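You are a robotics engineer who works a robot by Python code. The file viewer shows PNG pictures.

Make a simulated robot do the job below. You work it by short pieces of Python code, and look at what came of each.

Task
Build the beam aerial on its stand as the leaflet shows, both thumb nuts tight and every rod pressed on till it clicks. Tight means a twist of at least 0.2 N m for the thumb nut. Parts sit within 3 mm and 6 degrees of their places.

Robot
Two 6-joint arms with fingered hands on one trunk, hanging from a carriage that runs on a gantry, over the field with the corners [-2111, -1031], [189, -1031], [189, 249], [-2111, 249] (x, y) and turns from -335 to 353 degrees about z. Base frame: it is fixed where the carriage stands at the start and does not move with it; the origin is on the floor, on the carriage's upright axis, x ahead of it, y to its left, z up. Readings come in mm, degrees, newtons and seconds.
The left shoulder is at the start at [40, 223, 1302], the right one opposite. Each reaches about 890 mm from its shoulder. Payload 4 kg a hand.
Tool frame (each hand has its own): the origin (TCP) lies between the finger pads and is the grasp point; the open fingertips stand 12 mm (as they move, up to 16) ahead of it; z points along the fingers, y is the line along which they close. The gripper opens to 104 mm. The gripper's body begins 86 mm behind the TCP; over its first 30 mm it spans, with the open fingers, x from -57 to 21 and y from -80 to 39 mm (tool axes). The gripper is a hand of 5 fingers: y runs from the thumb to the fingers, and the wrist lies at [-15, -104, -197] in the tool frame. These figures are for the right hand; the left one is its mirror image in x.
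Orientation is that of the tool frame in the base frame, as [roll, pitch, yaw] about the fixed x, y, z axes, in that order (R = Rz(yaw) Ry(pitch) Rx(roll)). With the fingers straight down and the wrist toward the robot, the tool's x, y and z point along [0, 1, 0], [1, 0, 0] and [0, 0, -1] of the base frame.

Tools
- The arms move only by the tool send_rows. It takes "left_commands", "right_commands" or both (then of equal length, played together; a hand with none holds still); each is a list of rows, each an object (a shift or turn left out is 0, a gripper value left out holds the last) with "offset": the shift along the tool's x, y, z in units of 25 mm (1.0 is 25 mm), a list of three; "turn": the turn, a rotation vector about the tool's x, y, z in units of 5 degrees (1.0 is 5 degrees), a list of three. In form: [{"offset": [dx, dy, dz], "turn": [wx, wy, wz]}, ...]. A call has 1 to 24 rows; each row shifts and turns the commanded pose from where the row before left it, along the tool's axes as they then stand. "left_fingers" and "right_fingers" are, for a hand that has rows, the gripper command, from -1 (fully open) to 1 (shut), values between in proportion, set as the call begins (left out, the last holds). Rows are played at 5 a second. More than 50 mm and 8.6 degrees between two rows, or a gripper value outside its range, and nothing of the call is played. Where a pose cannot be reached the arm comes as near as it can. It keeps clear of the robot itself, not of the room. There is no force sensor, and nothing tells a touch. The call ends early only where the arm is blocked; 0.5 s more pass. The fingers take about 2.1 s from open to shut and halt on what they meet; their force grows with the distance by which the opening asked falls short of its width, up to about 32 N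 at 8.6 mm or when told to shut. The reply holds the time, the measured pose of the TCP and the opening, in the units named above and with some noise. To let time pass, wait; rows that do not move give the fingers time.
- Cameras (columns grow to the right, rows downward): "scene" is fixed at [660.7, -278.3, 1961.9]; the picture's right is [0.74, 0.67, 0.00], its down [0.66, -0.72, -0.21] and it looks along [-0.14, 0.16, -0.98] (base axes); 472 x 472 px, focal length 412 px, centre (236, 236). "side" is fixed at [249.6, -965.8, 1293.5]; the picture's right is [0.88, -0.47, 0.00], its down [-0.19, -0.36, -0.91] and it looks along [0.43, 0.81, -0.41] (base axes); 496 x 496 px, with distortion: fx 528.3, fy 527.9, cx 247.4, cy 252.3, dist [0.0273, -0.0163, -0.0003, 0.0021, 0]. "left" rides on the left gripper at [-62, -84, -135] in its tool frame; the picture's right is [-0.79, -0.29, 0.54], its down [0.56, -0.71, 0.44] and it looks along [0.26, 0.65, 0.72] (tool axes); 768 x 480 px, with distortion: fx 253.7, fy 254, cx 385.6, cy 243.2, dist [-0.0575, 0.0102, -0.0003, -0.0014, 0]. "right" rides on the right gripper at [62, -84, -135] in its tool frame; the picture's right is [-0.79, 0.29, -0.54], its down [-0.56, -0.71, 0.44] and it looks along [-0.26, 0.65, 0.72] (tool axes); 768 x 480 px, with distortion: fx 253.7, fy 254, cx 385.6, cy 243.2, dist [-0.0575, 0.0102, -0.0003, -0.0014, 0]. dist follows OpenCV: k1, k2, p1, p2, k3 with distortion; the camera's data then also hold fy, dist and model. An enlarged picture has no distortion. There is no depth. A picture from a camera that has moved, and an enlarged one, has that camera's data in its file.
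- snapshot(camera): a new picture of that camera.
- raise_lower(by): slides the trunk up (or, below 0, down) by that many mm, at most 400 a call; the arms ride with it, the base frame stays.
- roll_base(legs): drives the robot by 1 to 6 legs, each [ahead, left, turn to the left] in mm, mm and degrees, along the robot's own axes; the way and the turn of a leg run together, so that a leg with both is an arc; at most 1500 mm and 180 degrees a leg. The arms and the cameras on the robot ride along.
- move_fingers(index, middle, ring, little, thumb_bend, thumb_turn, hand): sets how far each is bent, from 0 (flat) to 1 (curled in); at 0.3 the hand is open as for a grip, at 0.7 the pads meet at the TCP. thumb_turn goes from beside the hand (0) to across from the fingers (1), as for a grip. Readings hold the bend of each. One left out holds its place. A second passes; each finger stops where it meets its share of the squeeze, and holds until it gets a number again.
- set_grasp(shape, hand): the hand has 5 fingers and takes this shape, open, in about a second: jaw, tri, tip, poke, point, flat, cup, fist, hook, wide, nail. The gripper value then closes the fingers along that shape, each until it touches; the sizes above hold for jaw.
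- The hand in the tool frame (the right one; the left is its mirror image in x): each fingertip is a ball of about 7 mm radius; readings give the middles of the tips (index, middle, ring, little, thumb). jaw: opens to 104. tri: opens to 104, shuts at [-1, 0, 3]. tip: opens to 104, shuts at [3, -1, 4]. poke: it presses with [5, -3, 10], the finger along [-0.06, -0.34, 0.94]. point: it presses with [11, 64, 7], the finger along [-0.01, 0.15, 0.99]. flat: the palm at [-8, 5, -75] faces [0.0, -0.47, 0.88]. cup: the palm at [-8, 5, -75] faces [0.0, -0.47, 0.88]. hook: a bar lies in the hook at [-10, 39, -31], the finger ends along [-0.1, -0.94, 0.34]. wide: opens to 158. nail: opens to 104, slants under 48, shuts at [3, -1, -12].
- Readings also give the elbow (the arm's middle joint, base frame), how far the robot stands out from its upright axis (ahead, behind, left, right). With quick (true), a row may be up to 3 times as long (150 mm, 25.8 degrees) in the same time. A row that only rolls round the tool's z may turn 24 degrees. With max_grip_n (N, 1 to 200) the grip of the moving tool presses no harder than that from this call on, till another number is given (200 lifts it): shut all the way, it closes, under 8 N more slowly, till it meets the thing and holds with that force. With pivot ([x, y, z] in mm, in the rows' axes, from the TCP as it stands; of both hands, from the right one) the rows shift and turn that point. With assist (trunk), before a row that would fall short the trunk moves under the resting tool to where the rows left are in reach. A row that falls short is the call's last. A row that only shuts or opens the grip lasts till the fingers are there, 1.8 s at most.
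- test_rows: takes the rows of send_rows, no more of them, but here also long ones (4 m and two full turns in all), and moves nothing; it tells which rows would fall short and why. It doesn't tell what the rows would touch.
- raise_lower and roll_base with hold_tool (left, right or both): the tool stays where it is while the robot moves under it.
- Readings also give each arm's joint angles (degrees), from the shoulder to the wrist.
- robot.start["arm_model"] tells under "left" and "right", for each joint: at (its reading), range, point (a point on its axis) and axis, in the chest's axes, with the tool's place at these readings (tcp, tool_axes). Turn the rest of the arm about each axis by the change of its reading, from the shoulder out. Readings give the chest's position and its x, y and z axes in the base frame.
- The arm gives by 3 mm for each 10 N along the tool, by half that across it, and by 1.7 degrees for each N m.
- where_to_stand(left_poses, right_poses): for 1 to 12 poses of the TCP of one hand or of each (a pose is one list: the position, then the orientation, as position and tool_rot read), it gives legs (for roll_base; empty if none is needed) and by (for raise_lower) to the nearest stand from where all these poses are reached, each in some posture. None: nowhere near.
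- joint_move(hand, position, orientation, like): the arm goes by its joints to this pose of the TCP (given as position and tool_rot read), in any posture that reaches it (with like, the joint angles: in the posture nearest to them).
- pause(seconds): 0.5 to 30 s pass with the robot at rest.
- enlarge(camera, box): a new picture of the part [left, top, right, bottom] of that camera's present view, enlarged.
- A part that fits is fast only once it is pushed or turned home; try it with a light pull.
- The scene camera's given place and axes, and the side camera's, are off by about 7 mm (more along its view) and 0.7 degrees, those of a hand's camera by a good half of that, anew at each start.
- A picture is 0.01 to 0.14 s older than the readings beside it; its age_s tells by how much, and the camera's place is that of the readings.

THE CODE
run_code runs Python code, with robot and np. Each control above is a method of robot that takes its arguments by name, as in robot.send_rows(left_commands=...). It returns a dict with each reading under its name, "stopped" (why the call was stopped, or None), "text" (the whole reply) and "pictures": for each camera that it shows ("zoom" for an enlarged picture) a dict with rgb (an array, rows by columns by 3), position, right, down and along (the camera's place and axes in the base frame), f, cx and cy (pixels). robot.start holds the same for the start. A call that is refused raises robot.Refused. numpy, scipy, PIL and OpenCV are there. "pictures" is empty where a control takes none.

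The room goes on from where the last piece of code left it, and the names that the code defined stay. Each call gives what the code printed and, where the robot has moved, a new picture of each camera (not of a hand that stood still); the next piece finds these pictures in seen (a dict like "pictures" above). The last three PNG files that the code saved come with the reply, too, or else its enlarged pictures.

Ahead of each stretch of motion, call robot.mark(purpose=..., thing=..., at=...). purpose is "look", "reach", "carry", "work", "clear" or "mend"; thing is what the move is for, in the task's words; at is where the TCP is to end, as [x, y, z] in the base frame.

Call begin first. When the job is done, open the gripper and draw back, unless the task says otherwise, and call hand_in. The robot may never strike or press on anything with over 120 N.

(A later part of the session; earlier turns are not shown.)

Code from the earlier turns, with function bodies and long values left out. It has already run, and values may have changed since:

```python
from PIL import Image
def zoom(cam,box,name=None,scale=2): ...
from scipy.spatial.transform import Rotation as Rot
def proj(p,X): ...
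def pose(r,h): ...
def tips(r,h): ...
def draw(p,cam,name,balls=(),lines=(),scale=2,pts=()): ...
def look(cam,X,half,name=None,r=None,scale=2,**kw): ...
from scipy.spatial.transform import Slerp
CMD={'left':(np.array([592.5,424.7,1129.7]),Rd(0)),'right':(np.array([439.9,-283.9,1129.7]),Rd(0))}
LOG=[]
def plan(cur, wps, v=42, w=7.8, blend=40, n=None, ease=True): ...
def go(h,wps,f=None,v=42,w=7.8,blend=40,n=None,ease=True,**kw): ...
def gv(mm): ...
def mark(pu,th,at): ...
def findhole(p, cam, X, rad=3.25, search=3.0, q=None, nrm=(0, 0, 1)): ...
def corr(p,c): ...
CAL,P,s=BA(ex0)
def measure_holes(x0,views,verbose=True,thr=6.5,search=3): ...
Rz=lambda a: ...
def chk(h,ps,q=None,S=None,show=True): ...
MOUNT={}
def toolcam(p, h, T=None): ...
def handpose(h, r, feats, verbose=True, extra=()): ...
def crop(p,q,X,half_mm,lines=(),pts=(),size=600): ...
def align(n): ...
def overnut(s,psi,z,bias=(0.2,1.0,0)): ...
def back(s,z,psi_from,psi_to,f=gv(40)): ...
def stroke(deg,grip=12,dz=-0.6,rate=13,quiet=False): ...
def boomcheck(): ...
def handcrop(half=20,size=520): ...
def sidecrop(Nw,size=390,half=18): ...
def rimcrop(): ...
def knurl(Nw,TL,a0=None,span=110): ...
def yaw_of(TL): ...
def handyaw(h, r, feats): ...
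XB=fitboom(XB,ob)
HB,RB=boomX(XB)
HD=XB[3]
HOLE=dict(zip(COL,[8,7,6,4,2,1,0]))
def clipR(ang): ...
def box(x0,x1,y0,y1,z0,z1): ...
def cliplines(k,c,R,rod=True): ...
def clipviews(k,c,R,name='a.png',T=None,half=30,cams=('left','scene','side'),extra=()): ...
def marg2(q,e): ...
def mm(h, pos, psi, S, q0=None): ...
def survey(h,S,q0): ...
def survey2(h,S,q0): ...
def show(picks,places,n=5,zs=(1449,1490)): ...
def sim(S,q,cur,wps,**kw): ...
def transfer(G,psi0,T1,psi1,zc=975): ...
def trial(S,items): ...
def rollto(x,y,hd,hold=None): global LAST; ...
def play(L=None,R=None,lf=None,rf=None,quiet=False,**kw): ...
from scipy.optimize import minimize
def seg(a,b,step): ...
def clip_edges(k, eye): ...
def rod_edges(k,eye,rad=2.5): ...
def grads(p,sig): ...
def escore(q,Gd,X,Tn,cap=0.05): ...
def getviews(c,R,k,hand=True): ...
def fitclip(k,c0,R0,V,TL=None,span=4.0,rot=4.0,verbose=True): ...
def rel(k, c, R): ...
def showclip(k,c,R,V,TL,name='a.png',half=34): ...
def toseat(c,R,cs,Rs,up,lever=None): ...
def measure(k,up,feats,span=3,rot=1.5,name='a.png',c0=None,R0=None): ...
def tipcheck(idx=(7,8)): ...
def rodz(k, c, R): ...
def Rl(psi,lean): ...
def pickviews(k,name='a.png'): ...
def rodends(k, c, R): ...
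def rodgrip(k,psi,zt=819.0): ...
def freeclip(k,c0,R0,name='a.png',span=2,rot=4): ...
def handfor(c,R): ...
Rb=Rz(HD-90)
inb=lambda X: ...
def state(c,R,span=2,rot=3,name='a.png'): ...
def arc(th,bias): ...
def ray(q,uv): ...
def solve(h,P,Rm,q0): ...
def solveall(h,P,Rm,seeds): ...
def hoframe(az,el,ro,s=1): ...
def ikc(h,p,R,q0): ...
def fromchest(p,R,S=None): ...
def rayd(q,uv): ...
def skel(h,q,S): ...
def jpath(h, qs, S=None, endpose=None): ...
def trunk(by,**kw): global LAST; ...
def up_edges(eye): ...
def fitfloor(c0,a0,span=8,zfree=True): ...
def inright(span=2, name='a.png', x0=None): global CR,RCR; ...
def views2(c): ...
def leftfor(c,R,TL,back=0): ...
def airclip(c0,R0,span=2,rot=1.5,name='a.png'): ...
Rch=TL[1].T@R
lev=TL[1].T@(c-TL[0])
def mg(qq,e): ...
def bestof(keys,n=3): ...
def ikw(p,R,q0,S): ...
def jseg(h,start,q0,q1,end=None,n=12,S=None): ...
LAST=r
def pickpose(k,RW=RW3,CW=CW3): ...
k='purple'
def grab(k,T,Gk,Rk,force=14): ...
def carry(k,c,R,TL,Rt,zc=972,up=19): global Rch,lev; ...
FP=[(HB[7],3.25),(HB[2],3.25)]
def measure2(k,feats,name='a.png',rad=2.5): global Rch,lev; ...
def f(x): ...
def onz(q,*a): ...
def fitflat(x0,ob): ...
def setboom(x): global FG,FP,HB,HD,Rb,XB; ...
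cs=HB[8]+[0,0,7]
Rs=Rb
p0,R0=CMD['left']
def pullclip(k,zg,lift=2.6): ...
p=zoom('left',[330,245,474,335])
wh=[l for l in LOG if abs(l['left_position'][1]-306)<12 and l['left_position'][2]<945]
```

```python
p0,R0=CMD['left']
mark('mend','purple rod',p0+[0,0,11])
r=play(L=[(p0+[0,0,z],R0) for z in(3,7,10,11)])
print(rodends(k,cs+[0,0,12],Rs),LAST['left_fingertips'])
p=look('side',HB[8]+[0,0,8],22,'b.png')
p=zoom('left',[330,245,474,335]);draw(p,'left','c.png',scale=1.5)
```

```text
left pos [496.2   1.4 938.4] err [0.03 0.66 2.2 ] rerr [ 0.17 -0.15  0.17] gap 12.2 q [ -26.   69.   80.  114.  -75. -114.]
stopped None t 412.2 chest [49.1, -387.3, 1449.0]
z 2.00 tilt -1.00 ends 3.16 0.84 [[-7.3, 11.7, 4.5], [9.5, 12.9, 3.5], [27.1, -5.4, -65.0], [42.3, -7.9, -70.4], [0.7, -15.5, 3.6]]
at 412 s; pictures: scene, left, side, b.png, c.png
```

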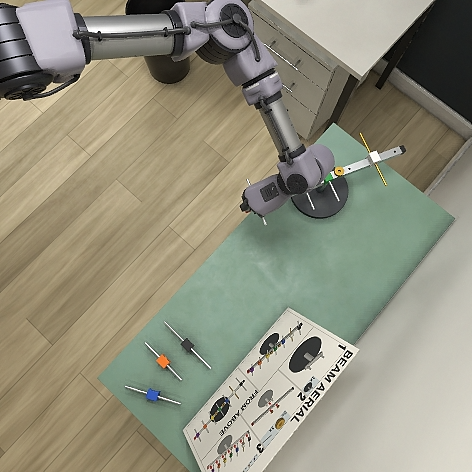

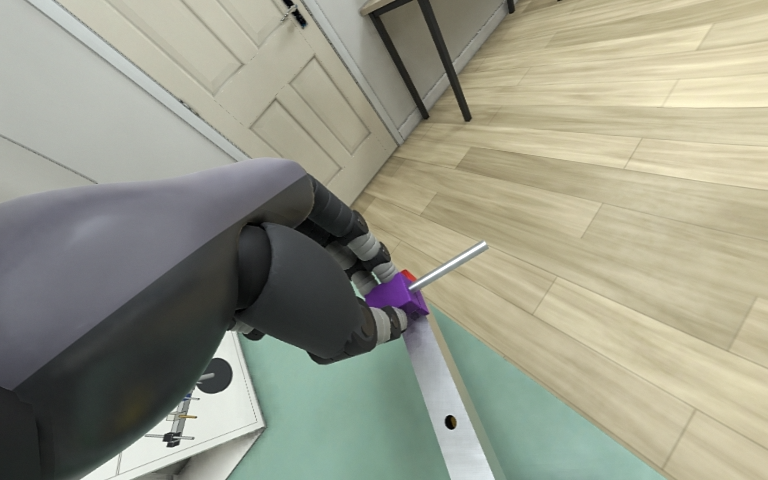

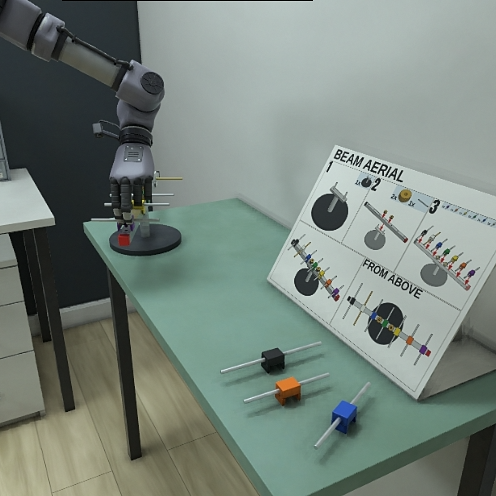

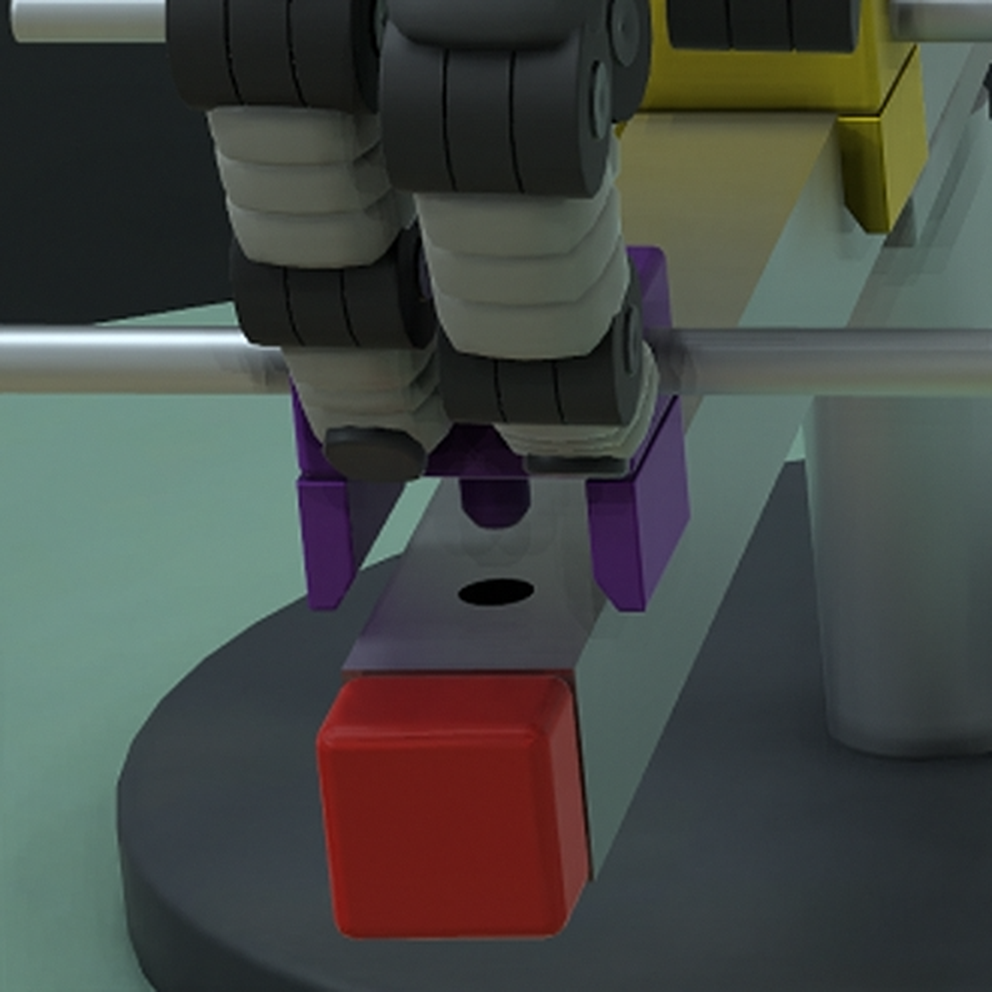

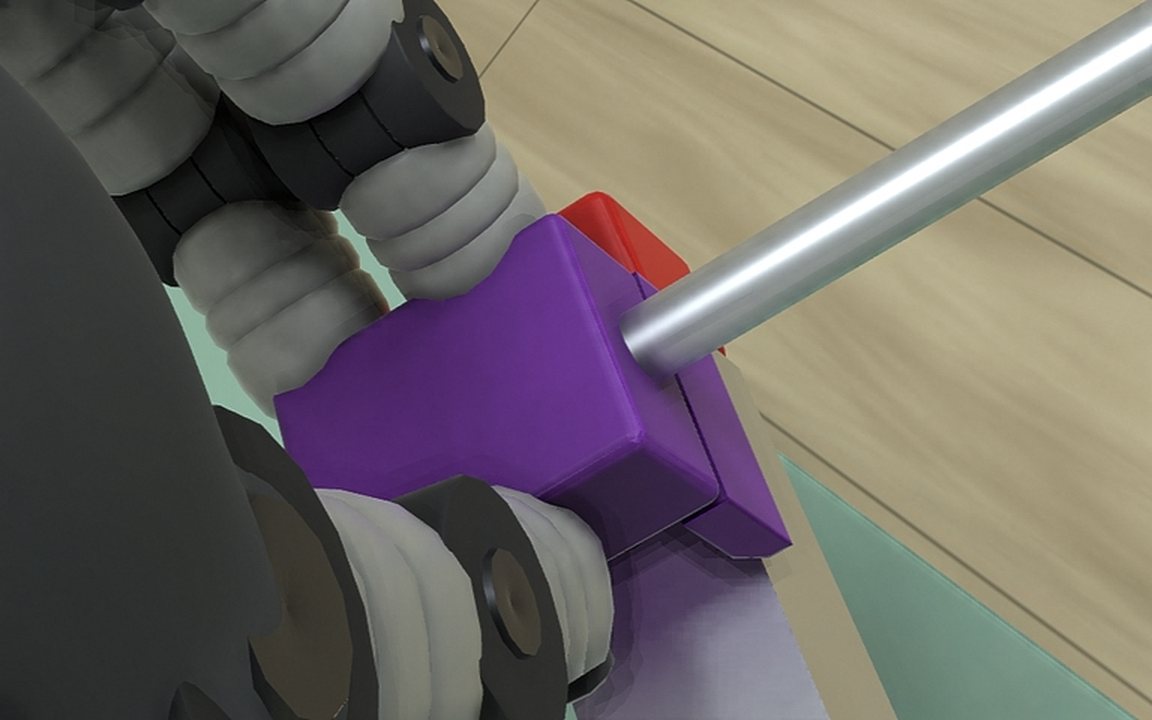

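```python
p0,R0=CMD['left']
mark('mend','purple rod',p0+[0,0,-11])
r=play(L=[(p0+[0,0,-z],R0) for z in(3,6,9,11)],quiet=True)
s_=rodends(k,cs,Rs);print('in',s_)
if float(s_.split()[1])<4.5:
    r=play(L=[CMD['left']],lf=gv(29),max_grip_n=30,quiet=True)
    print('released',rodends(k,cs,Rs))
    xy=(p0+Rb@[-0.8,0.8,0])[:2]
    mark('work','purple rod',np.r_[xy,928.5])
    r=play(L=[(np.r_[xy,z],R0) for z in(931,938,942)],quiet=True)
    r=play(L=[(np.r_[xy,z],R0) for z in(942,942,940.5,937.5,934.5,931,928.5)],lf=gv(3))
    print('pressed',rodends(k,cs,Rs),rodends('white',HB[1]+[0,0,6.5],Rb),LAST['left_fingertips'])
p=look('side',HB[8]+[0,0,8],22,'b.png')
```

```text
in z 2.60 tilt 0.00 ends 2.60 2.60
released z 0.70 tilt 0.70 ends -0.11 1.51
left pos [498.6   2.5 935.4] err [2.78 0.69 6.9 ] rerr [-0.01 -0.06 -0.13] gap 5.0 q [ -24.   67.   79.  112.  -76. -115.]
stopped None t 418.8 chest [49.3, -386.6, 1449.3]
pressed z -0.50 tilt 0.20 ends -0.73 -0.27 z 0.70 tilt 0.40 ends 0.13 1.27 [[-5.7, 7.2, 3.6], [9.5, 8.8, 4.0], [25.7, -7.8, -54.8], [41.7, -10.4, -62.7], [0.2, -8.7, 3.2]]
at 419 s; pictures: scene, left, side, b.png
```

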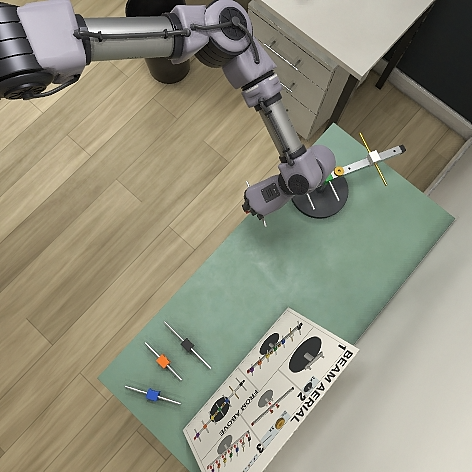

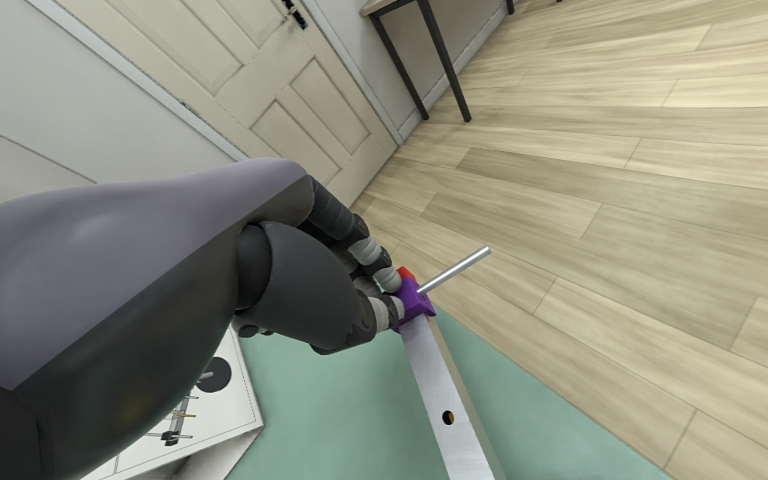

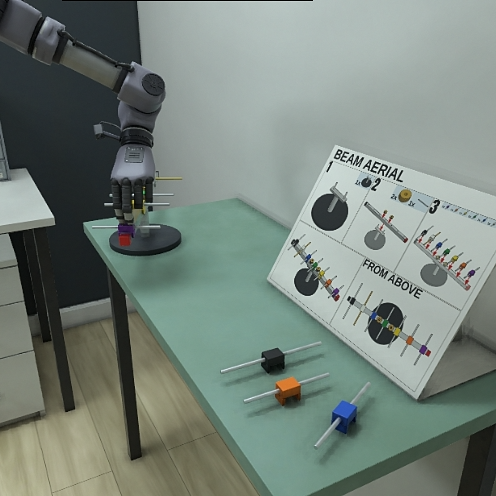

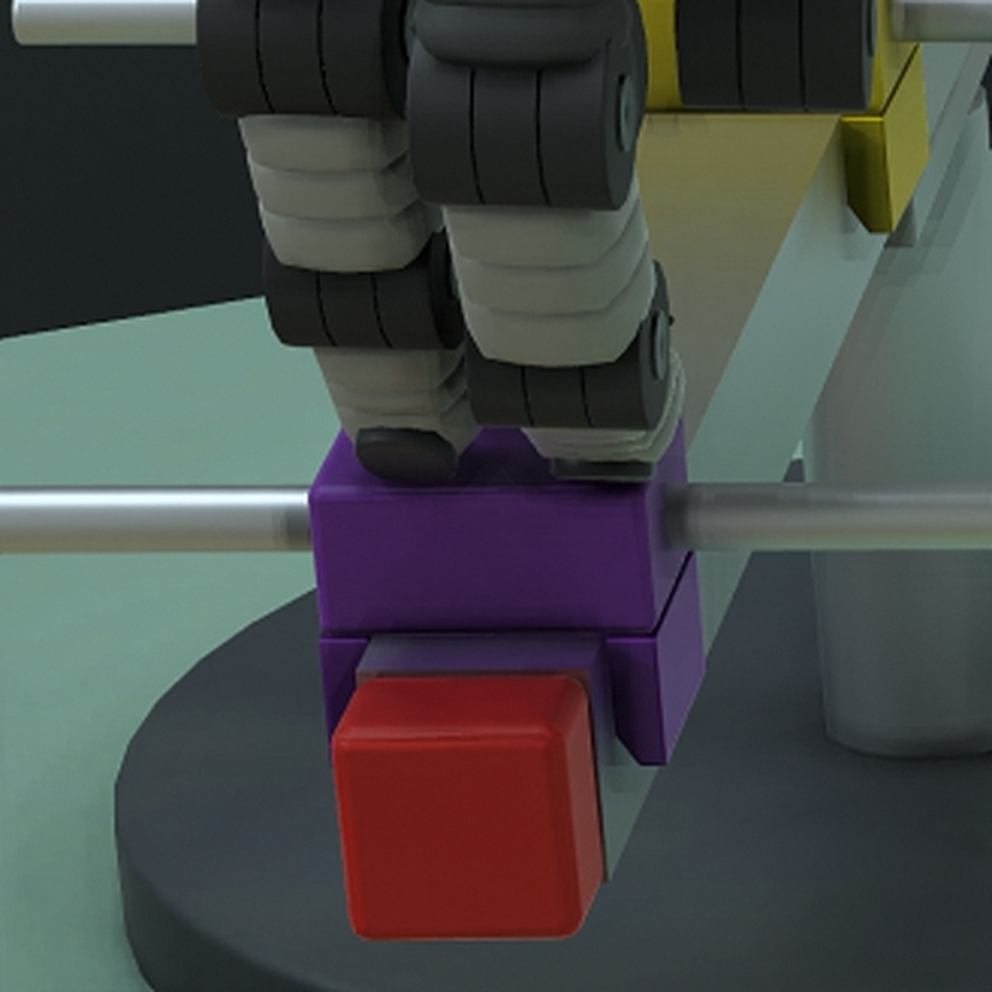

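```python
p0,R0=CMD['left'];xy=p0[:2]
Gp=p0+Rb@[33.5,0,0];Gp[2]=918.6
mark('reach','purple rod',Gp)
r=play(L=[(np.r_[xy,936],R0),(np.r_[xy,942],R0)],quiet=True)
r=go('left',[(np.r_[Gp[:2],942],R0),(Gp,R0)],f=gv(21),v=16,blend=12)
ob=measure_holes(XB,[('scene',[0,2],50),('side',[7],30)],search=3,verbose=False);setboom(fitflat(XB,ob));cs=HB[8]+[0,0,7];Rs=Rb
TL=handpose('left',LAST,FP,verbose=False);t=TL[0]+np.array(LAST['left_fingertips'])@TL[1].T
print('tips',[(Rb.T@(t[i]-cs)).round(1) for i in (0,1,4)],'hand-cmd',TL[0]-CMD['left'][0],rodends(k,cs,Rs))
p=look('side',HB[8]+[0,0,8],42,'b.png');ref=p
```

```text
left pos [525.6 -15.  920.1] err [-0.15 -1.77  1.5 ] rerr [0.03 0.03 0.07] gap 21.8 q [ -12.   59.   73.  101.  -85. -113.]
stopped None t 420.8 chest [48.9, -387.4, 1449.0]
boom [586.43 185.3   63.77] res mm [-0.06  0.03  0.06 -0.03]
tips [array([ 25.6, -20.9,   0.2]), array([ 43.5, -20.5,   0.3]), array([32.8, 14.6, -0.8])] hand-cmd [-1.22 -2.56  1.53] z -0.50 tilt 0.50 ends -1.08 0.08
at 421 s; pictures: scene, left, side, b.png
```

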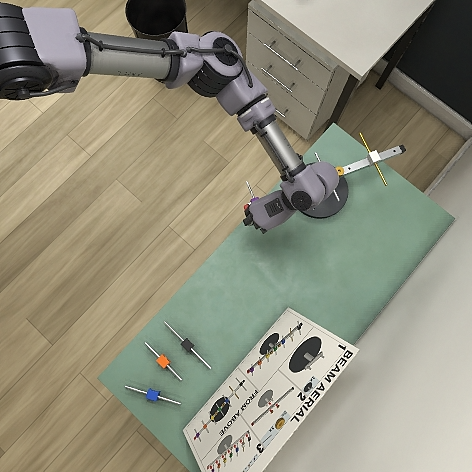

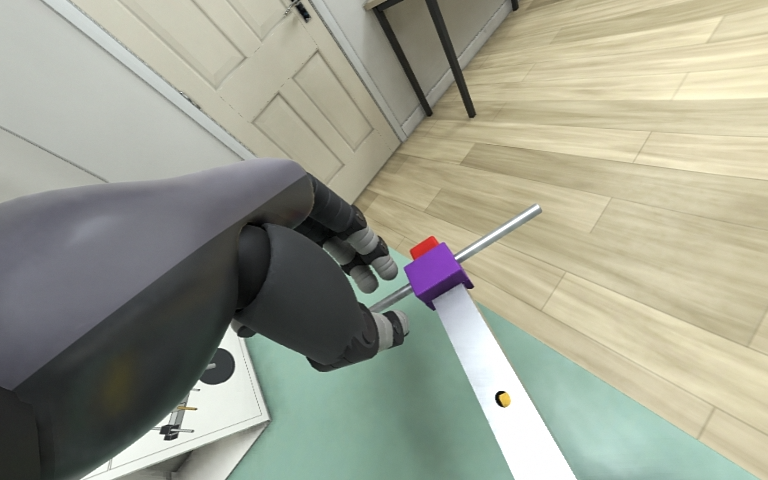

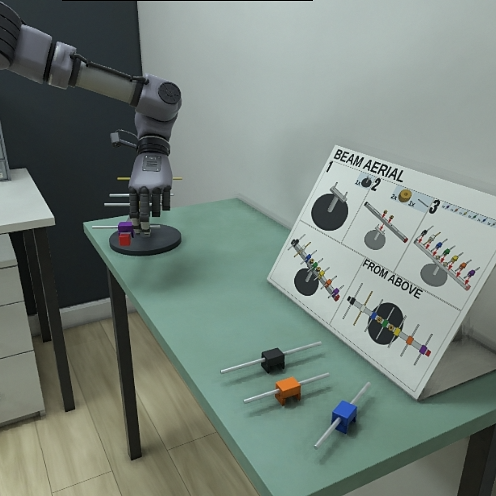

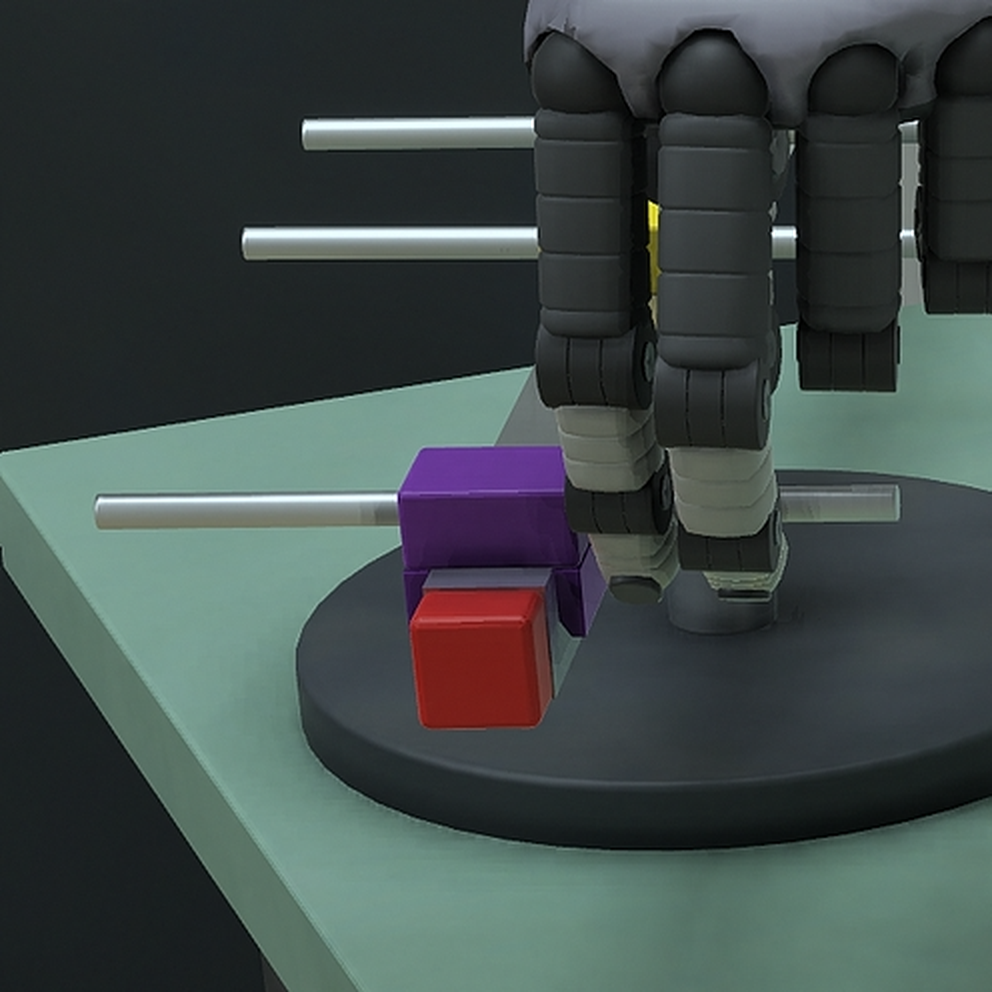

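```python
Gp=Gp+Rb@[0,2.8,-1.0]
mark('work','purple rod',Gp+[0,0,2])
r=play(L=[(Gp,R0)],quiet=True)
def handz():
    TL=handpose('left',LAST,FP,verbose=False);return (Rb.T@(TL[0]-CMD['left'][0])).round(1)
print('before',LAST['left_position'],handz())
r=play(L=[(Gp,R0)]*6+[(Gp+[0,0,z],R0) for z in (1.1,2.1)],lf=1,max_grip_n=7)
t=tips(LAST,'left');print(LAST['left_fingertips'],handz(),rodends(k,cs,Rs))
p=look('side',HB[8]+[0,0,8],42,'b.png')
```

```text
before [526.1, -10.3, 918.7] [-0.2 -2.2  1.3]
left pos [525.7 -10.6 918.4] err [-1.29  0.12 -1.3 ] rerr [-0.1  -0.02  0.18] gap 3.5 q [ -11.   58.   72.  100.  -85. -113.]
stopped None t 424.1 chest [48.2, -388.6, 1448.9]
[[-6.2, 7.0, 4.5], [10.0, 7.0, 5.0], [27.3, -4.4, -64.7], [43.0, -7.1, -69.5], [0.3, -9.0, 2.0]] [-0.3 -2.6 -1.1] z -0.50 tilt 0.70 ends -1.31 0.31
at 424 s; pictures: scene, left, side, b.png
```

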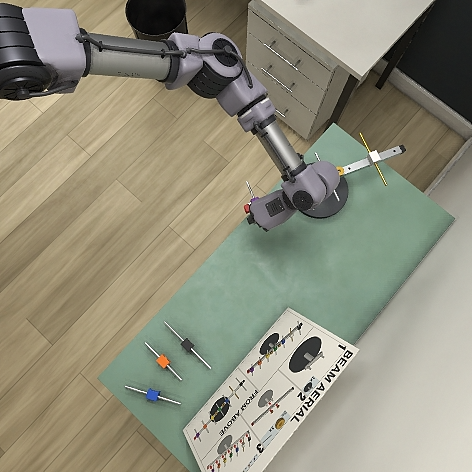

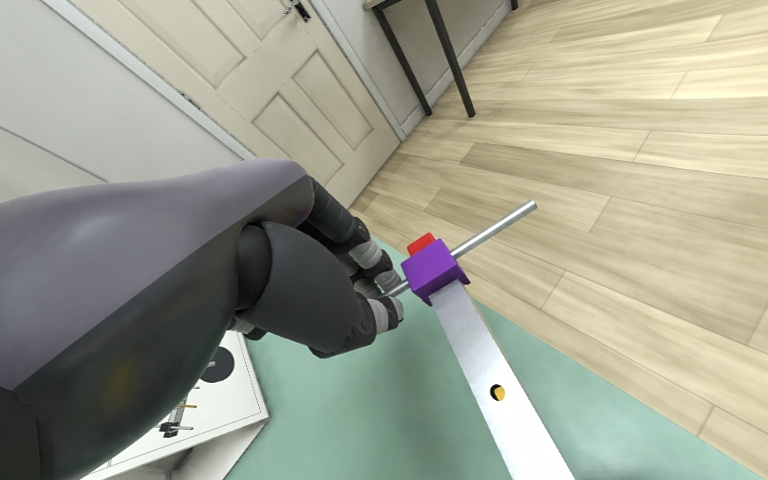

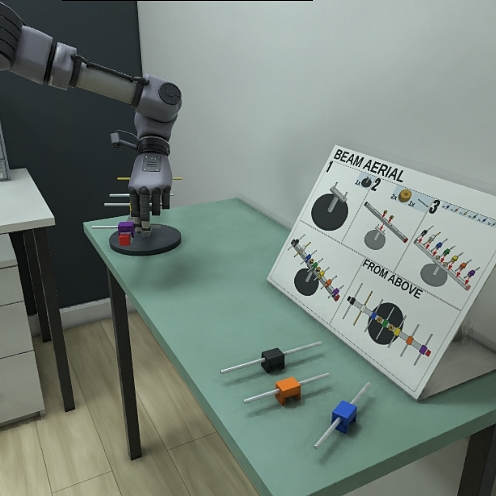

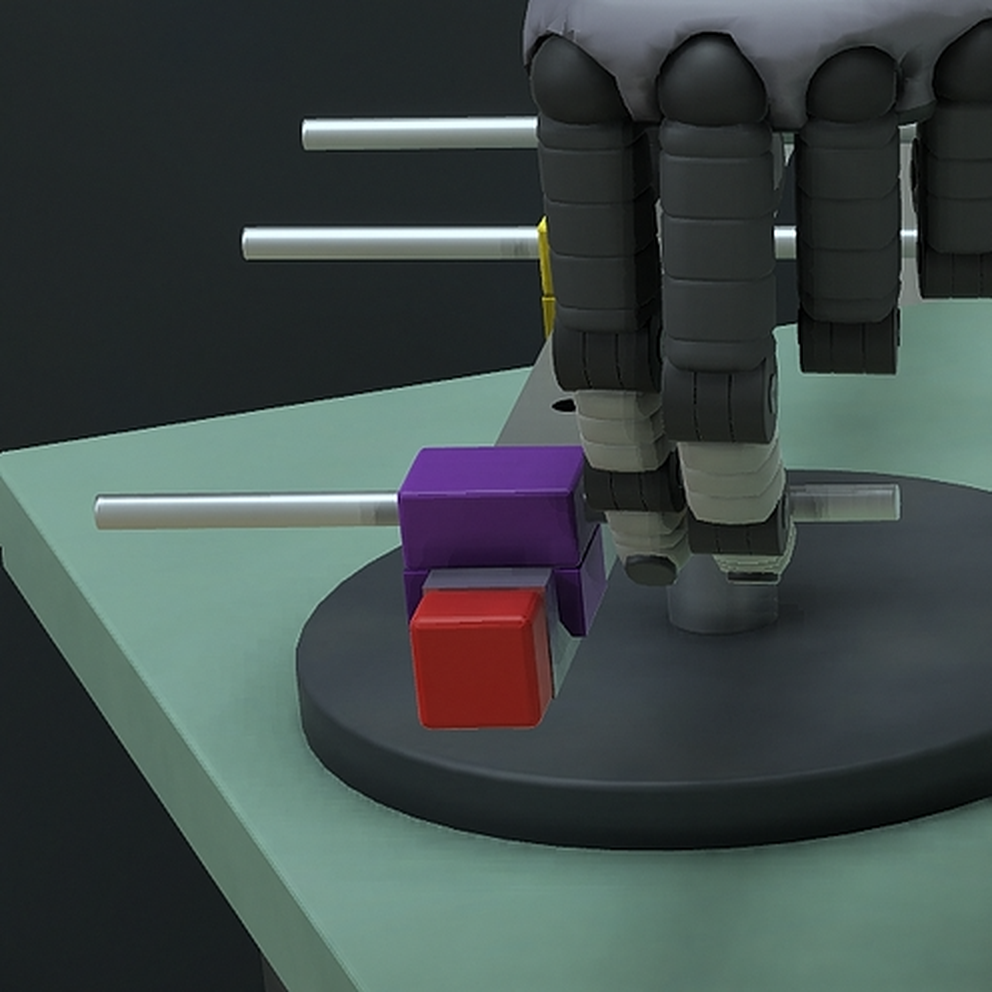

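```python
p0,R0=CMD['left']
mark('clear','purple rod',p0+[0,0,25])
r=play(L=[CMD['left']],lf=gv(24),max_grip_n=30,quiet=True);print('released',LAST['left_position'],rodends(k,cs,Rs))
k='orange';Gk,Rk=pickpose(k);sl=Slerp([0,1],Rot.from_matrix([R0,Rk]))
wp=[(p0+[0,0,42],R0),(np.r_[(0.6*p0+0.4*Gk)[:2],950],sl(0.5).as_matrix()),(Gk+[0,12,72],Rk),(Gk+[0,0,19],Rk)]
ps=plan(CMD['left'],wp,v=[20,42,42,17],blend=30);chk('left',ps+[(Gk,Rk)])
mark('reach','orange rod',Gk)
r=play(L=ps,lf=gv(36))
T=pickviews(k)
```

```text
released [526.2, -10.7, 921.3] z 0.00 tilt 0.20 ends -0.23 0.23
left 18 rows; max err 0.0 min margin [47. 25. 46. 55. 31. 60.] min|J6| 67.0 max step 8.0 end [ 19.   2.  62.  40. -67. -76.]
left pos [ 582.3 -461.2  843.1] err [-0.4   0.87 -0.01] rerr [-0.11 -0.2  -0.14] gap 33.4 q [ 17.   2.  68.  39. -71. -73.]
stopped None t 429.4 chest [48.9, -387.8, 1449.6]
hand [ 582.23 -463.07  843.53] shift [-0.07 -1.87  0.43] hand-cmd [-0.47 -1.01  0.42]
tips on clip (along rod, across, below top): [(np.float64(-10.2), np.float64(-26.4), np.float64(-16.4)), (np.float64(7.7), np.float64(-26.6), np.float64(-16.1)), (np.float64(-2.0), np.float64(24.6), np.float64(-14.4))]
at 429 s; pictures: scene, left, side, a.png
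```

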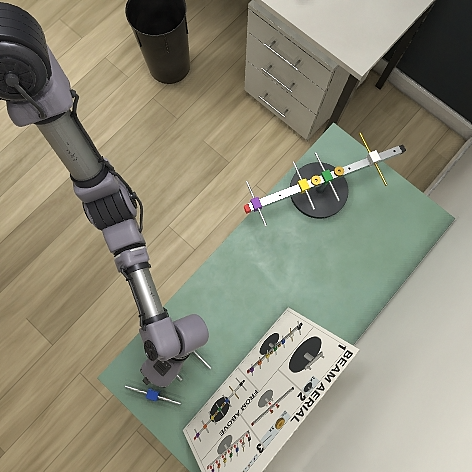

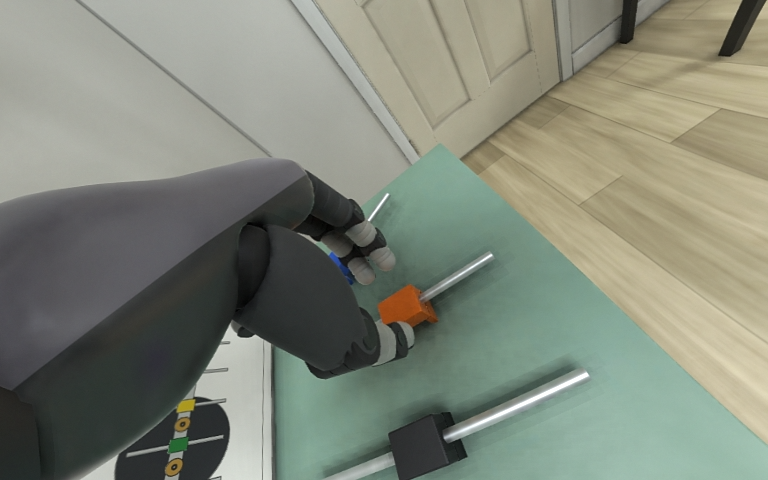

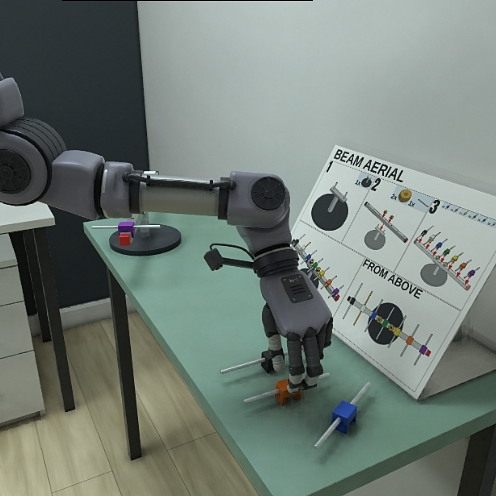

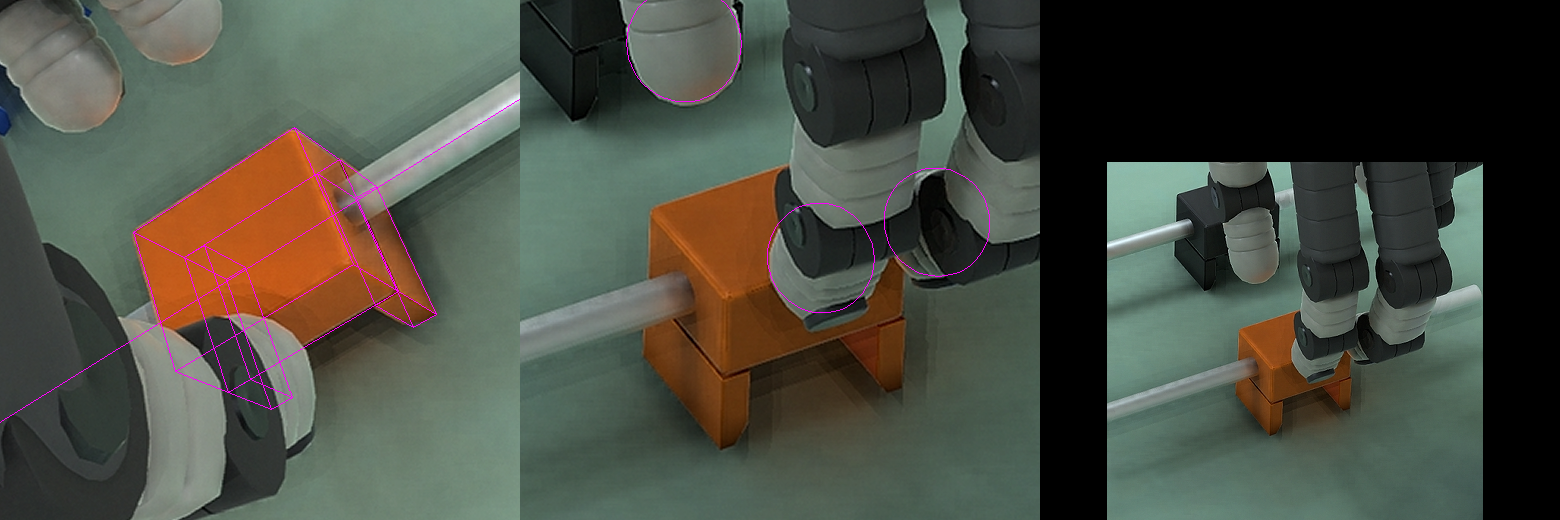

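```python
p=look('side',HB[8]+[0,0,8],22,'b.png')
c,R,TL=grab(k,T,Gk,Rk,force=11)
```

```text
left pos [ 585.  -461.1  825.3] err [ 1.82 -0.04  1.6 ] rerr [-0.11 -0.3  -0.14] gap 16.8 q [ 19.   2.  62.  40. -68. -76.]
stopped None t 432.1 chest [49.0, -387.8, 1449.6]
score 229.9 hand shift [-1.73 -1.4  -0.85]
in tool [0.19 0.21 6.  ] rot in tool [0.86 0.62 1.04] tips [array([ -7.1, -15.1,   2.8]), array([ 10.4, -15.8,   3.5]), array([-0.6, 15.9,  2.6])]
at 432 s; pictures: scene, left, side, b.png, a.png
```

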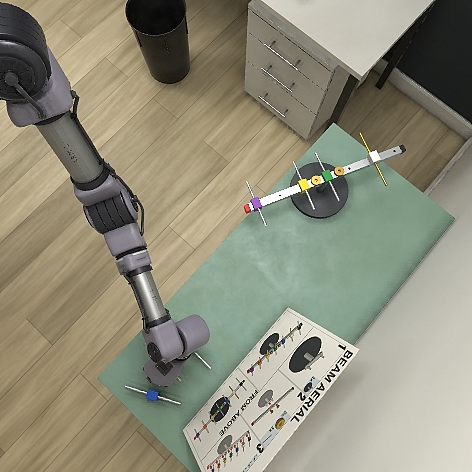

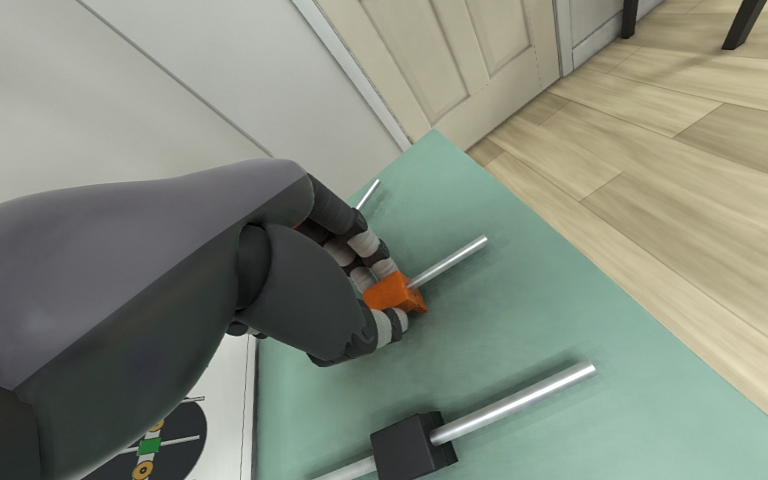

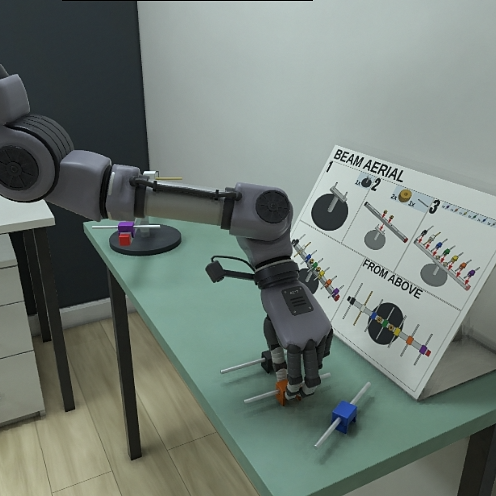

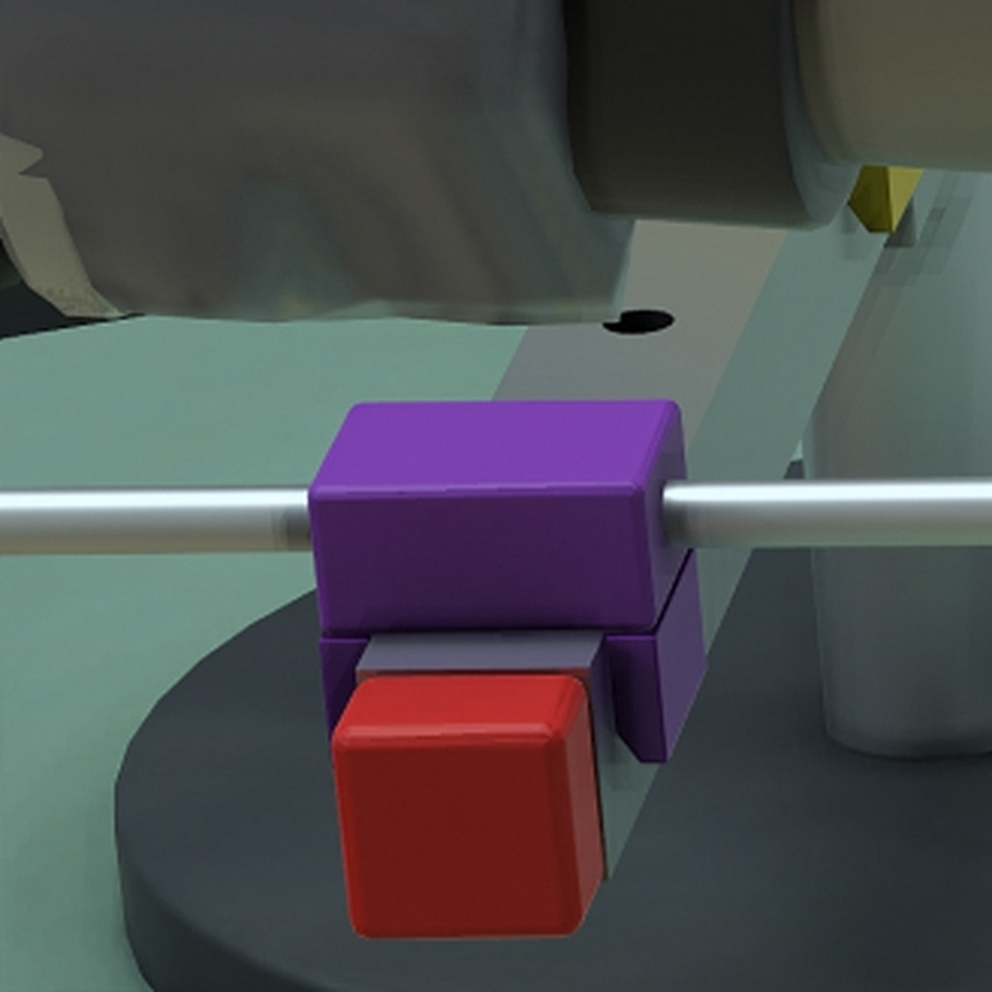

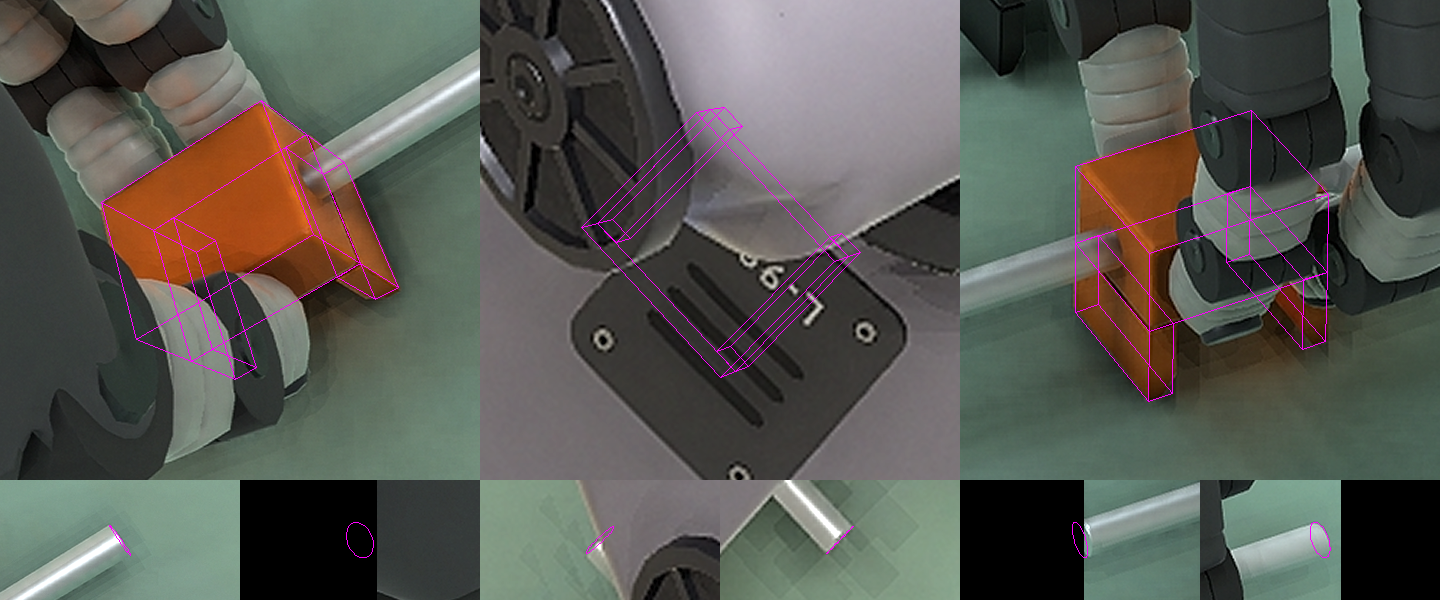

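```python
def measure4(k,feats=(),anchors=(),name='a.png',rad=2.6,CAP=0.12):
    global Rch,lev
    p0,R0=pose(LAST,'left');base=robot.snapshot(camera='left')['pictures']['left'];ob=[];AN=[];qb=toolcam(base,'left',(p0,R0))
    for X,rd in feats:
        u,v=proj(qb,X)
        if not(8<u<760 and 8<v<472) or (X-qb['position'])@qb['along']<20: continue
        u=np.clip(u,66,702);v=np.clip(v,41,439);p=zoom('left',[int(u-65),int(v-40),int(u+65),int(v+40)])
        uv,d,s_=findhole(p,'left',X,rd,search=4,q=toolcam(p,'left',(p0,R0)))
        if s_>6: ob.append((p,X,uv))
    for an in anchors:
        ca=HB[HOLE[an]]+[0,0,7];u,v=proj(qb,ca);u=np.clip(u,121,647);v=np.clip(v,76,404);p=zoom('left',[int(u-120),int(v-75),int(u+120),int(v+75)])
        eye=Rb.T@(qb['position']-ca);Xc,Tc=clip_edges(an,eye);Xr,Tr=rod_edges(an,eye,rad);m=Xc[:,2]>-8;X=ca+np.vstack([Xc[m],Xr])@Rb.T;Tn=np.vstack([Tc[m],Tr])@Rb.T
        s=p['f']/((ca-qb['position'])@qb['along']);AN.append((p,toolcam(p,'left'),X,Tn,[grads(p,0.45*s),grads(p,0.2*s)],an))
    c0=p0+R0@lev;Rc0=R0@Rch;V=getviews(c0,Rc0,k);M_=[]
    for cam,p in V:
        q=toolcam(p,'left',(p0,R0)) if cam=='left' else corr(p,CAL[cam]);eye=Rc0.T@(q['position']-c0);s=q['f']/((c0-q['position'])@q['along'])
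        Xc,Tc=clip_edges(k,eye);Xr,Tr=rod_edges(k,eye,rad)
        X,Tn=(Xr,Tr) if cam=='scene' else (np.vstack([Xc,Xr]),np.vstack([Tc,Tr]))
        M_.append((cam,toolcam(p,'left') if cam=='left' else q,X,Tn,[grads(p,max(0.9,0.45*s)),grads(p,max(0.7,0.2*s))]))
    def un(x):
        return p0+x[:3],Rot.from_rotvec(np.radians(x[9:12])).as_matrix()@R0,lev+x[3:6],Rch@Rot.from_rotvec(np.radians(x[6:9])).as_matrix()
    def sc(x,l,cams=('left','scene','side','anchor')):
        ph,Rh,lv,Rc=un(x);tot=0
        for cam,q,X,Tn,Gs in M_:
            if cam not in cams:continue
            cc,RR_=(lv,Rc) if cam=='left' else (ph+Rh@lv,Rh@Rc)
            tot+=1.4*escore(q,Gs[l],cc+X@RR_.T,Tn@RR_.T,cap=CAP)
        if 'anchor' in cams:
            for p,q,X,Tn,Gs,an in AN: tot+=1.4*escore(q,Gs[l],(X-ph)@Rh,Tn@Rh,cap=CAP)
            for p,X,uv in ob:
                q=toolcam(p,'left',(ph,Rh));e=np.linalg.norm(proj(q,X)-uv)*np.linalg.norm(X-q['position'])/q['f']/0.15;tot-=4*(np.sqrt(1+e*e/2)-1)
        return tot-0.5*np.sum((x[:3]/2.5)**2)-np.sum((x[3:6]/2.0)**2)-np.sum((x[9:12]/0.12)**2)
    def opt(x,idx,st,l,cams=('left','scene','side','anchor'),n=600):
        def f(y):
            z=x.copy();z[idx]=y;return -sc(z,l,cams)
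        y0=x[idx];s=minimize(f,y0,method='Nelder-Mead',options=dict(initial_simplex=np.vstack([y0,y0+np.diag(st)]),maxfev=n,xatol=.01,fatol=.01));z=x.copy();z[idx]=s.x;return z
    D=[np.r_[0,0,0,0,a,b,0,t,w,0,0,0] for a in(-1.5,-.75,0,.75,1.5) for b in(-.75,0,.75) for t in(-3,-1.5,0,1.5,3) for w in(-3,-1.5,0,1.5,3)];x=D[int(np.argmax([sc(d,0,('left',)) for d in D]))]
    x=opt(x,list(range(3,9)),[.4,.4,.4,1.5,.6,.6],0,('left',))
    g=np.arange(-3.5,3.6,0.7);D=[np.r_[a,b,z,x[3:]] for a in g for b in g for z in np.arange(-4.2,4.3,0.7)];x=D[int(np.argmax([sc(d,0,('scene','side','anchor')) for d in D]))]
    x=opt(x,[0,1,2],[.3,.3,.3],1,('scene','side','anchor'),200)
    ry=lev-MOUNT['left'][0];ry/=np.linalg.norm(ry);hr=(ob[0][1] if ob else AN[0][2].mean(0) if AN else c0)-qb['position'];hr/=np.linalg.norm(hr)
    D=[x+np.r_[hr*b,ry*a,ro,ti,0,0,0,0] for a in np.arange(-3,3.1,0.6) for b in np.arange(-2.4,2.5,0.6) for ro in(-2,0,2) for ti in(-0.6,0,0.6)];x=D[int(np.argmax([sc(d,1) for d in D]))]
    st=np.array([.3,.3,.3,.3,.3,.3,1.2,.5,.5,.1,.1,.1])
    for l in(1,1,1):x=opt(x,list(range(12)),st*.7,l,n=600)
    ph,Rh,lev,Rch=un(x);TL=(ph,Rh);c=ph+Rh@lev;R=Rh@Rch;print('score',round(sc(x,1)),'holes',len(ob),'hand shift',x[:3].round(1),'in-hand change',x[3:9].round(1));cs,Rs=rel(k,c,R)
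    t=TL[0]+np.array(LAST['left_fingertips'])@TL[1].T
    print('in tool',lev,'hand-cmd',TL[0]-CMD['left'][0],'tips',[(Rb.T@(t[i]-HB[HOLE[k]])).round(1).tolist() for i in(0,1,4)]);showclip(k,c,R,V,TL,name)
    if AN:
        p,_,_,_,_,an=AN[0];ca=HB[HOLE[an]]+[0,0,7];im=np.array(Image.open(name));ex=np.zeros((im.shape[0],480,3),np.uint8);ex[:480]=crop(p,toolcam(p,'left',TL),ca,30,cliplines(an,ca,Rb,rod=False),[],480);Image.fromarray(np.hstack([im,ex])).save(name)
    return c,R,TL,cs,Rs
ps=carry(k,c,R,TL,Rz(HD-90),zc=978);chk('left',ps+[(ps[-1][0]-[0,0,25],ps[-1][1])])
mark('carry','orange rod',ps[-1][0])
r=play(L=ps)
c,R,TL,cs,Rs=measure4(k,anchors=['yellow'])
```

```text
left 21 rows; max err 0.0 min margin [39. 25. 42. 43. 27. 46.] min|J6| 67.0 max step 9.0 end [  -8.   60.   57.  101.  -88. -126.]
left pos [525.7  65.  941.9] err [-0.56  1.55  0.6 ] rerr [-0.09 -0.09 -0.01] gap 16.7 q [ -15.   66.   63.  108.  -85. -124.]
stopped None t 436.5 chest [49.0, -387.8, 1449.6]
score 234 holes 0 hand shift [ 0.6 -1.5 -0.3] in-hand change [-0.1  0.2  0.7 -0.1 -0.4 -0.4]
orange origin [-0.07 -0.22 18.64] peg tip [ 0.04 -0.27] turn [-0.21 -0.45 -0.35]
in tool [0.07 0.45 6.66] hand-cmd [0.05 0.02 0.3 ] tips [[-7.0, -15.1, 29.1], [10.5, -15.7, 29.9], [-0.6, 16.0, 28.8]]
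at 437 s; pictures: scene, left, side, a.png
```

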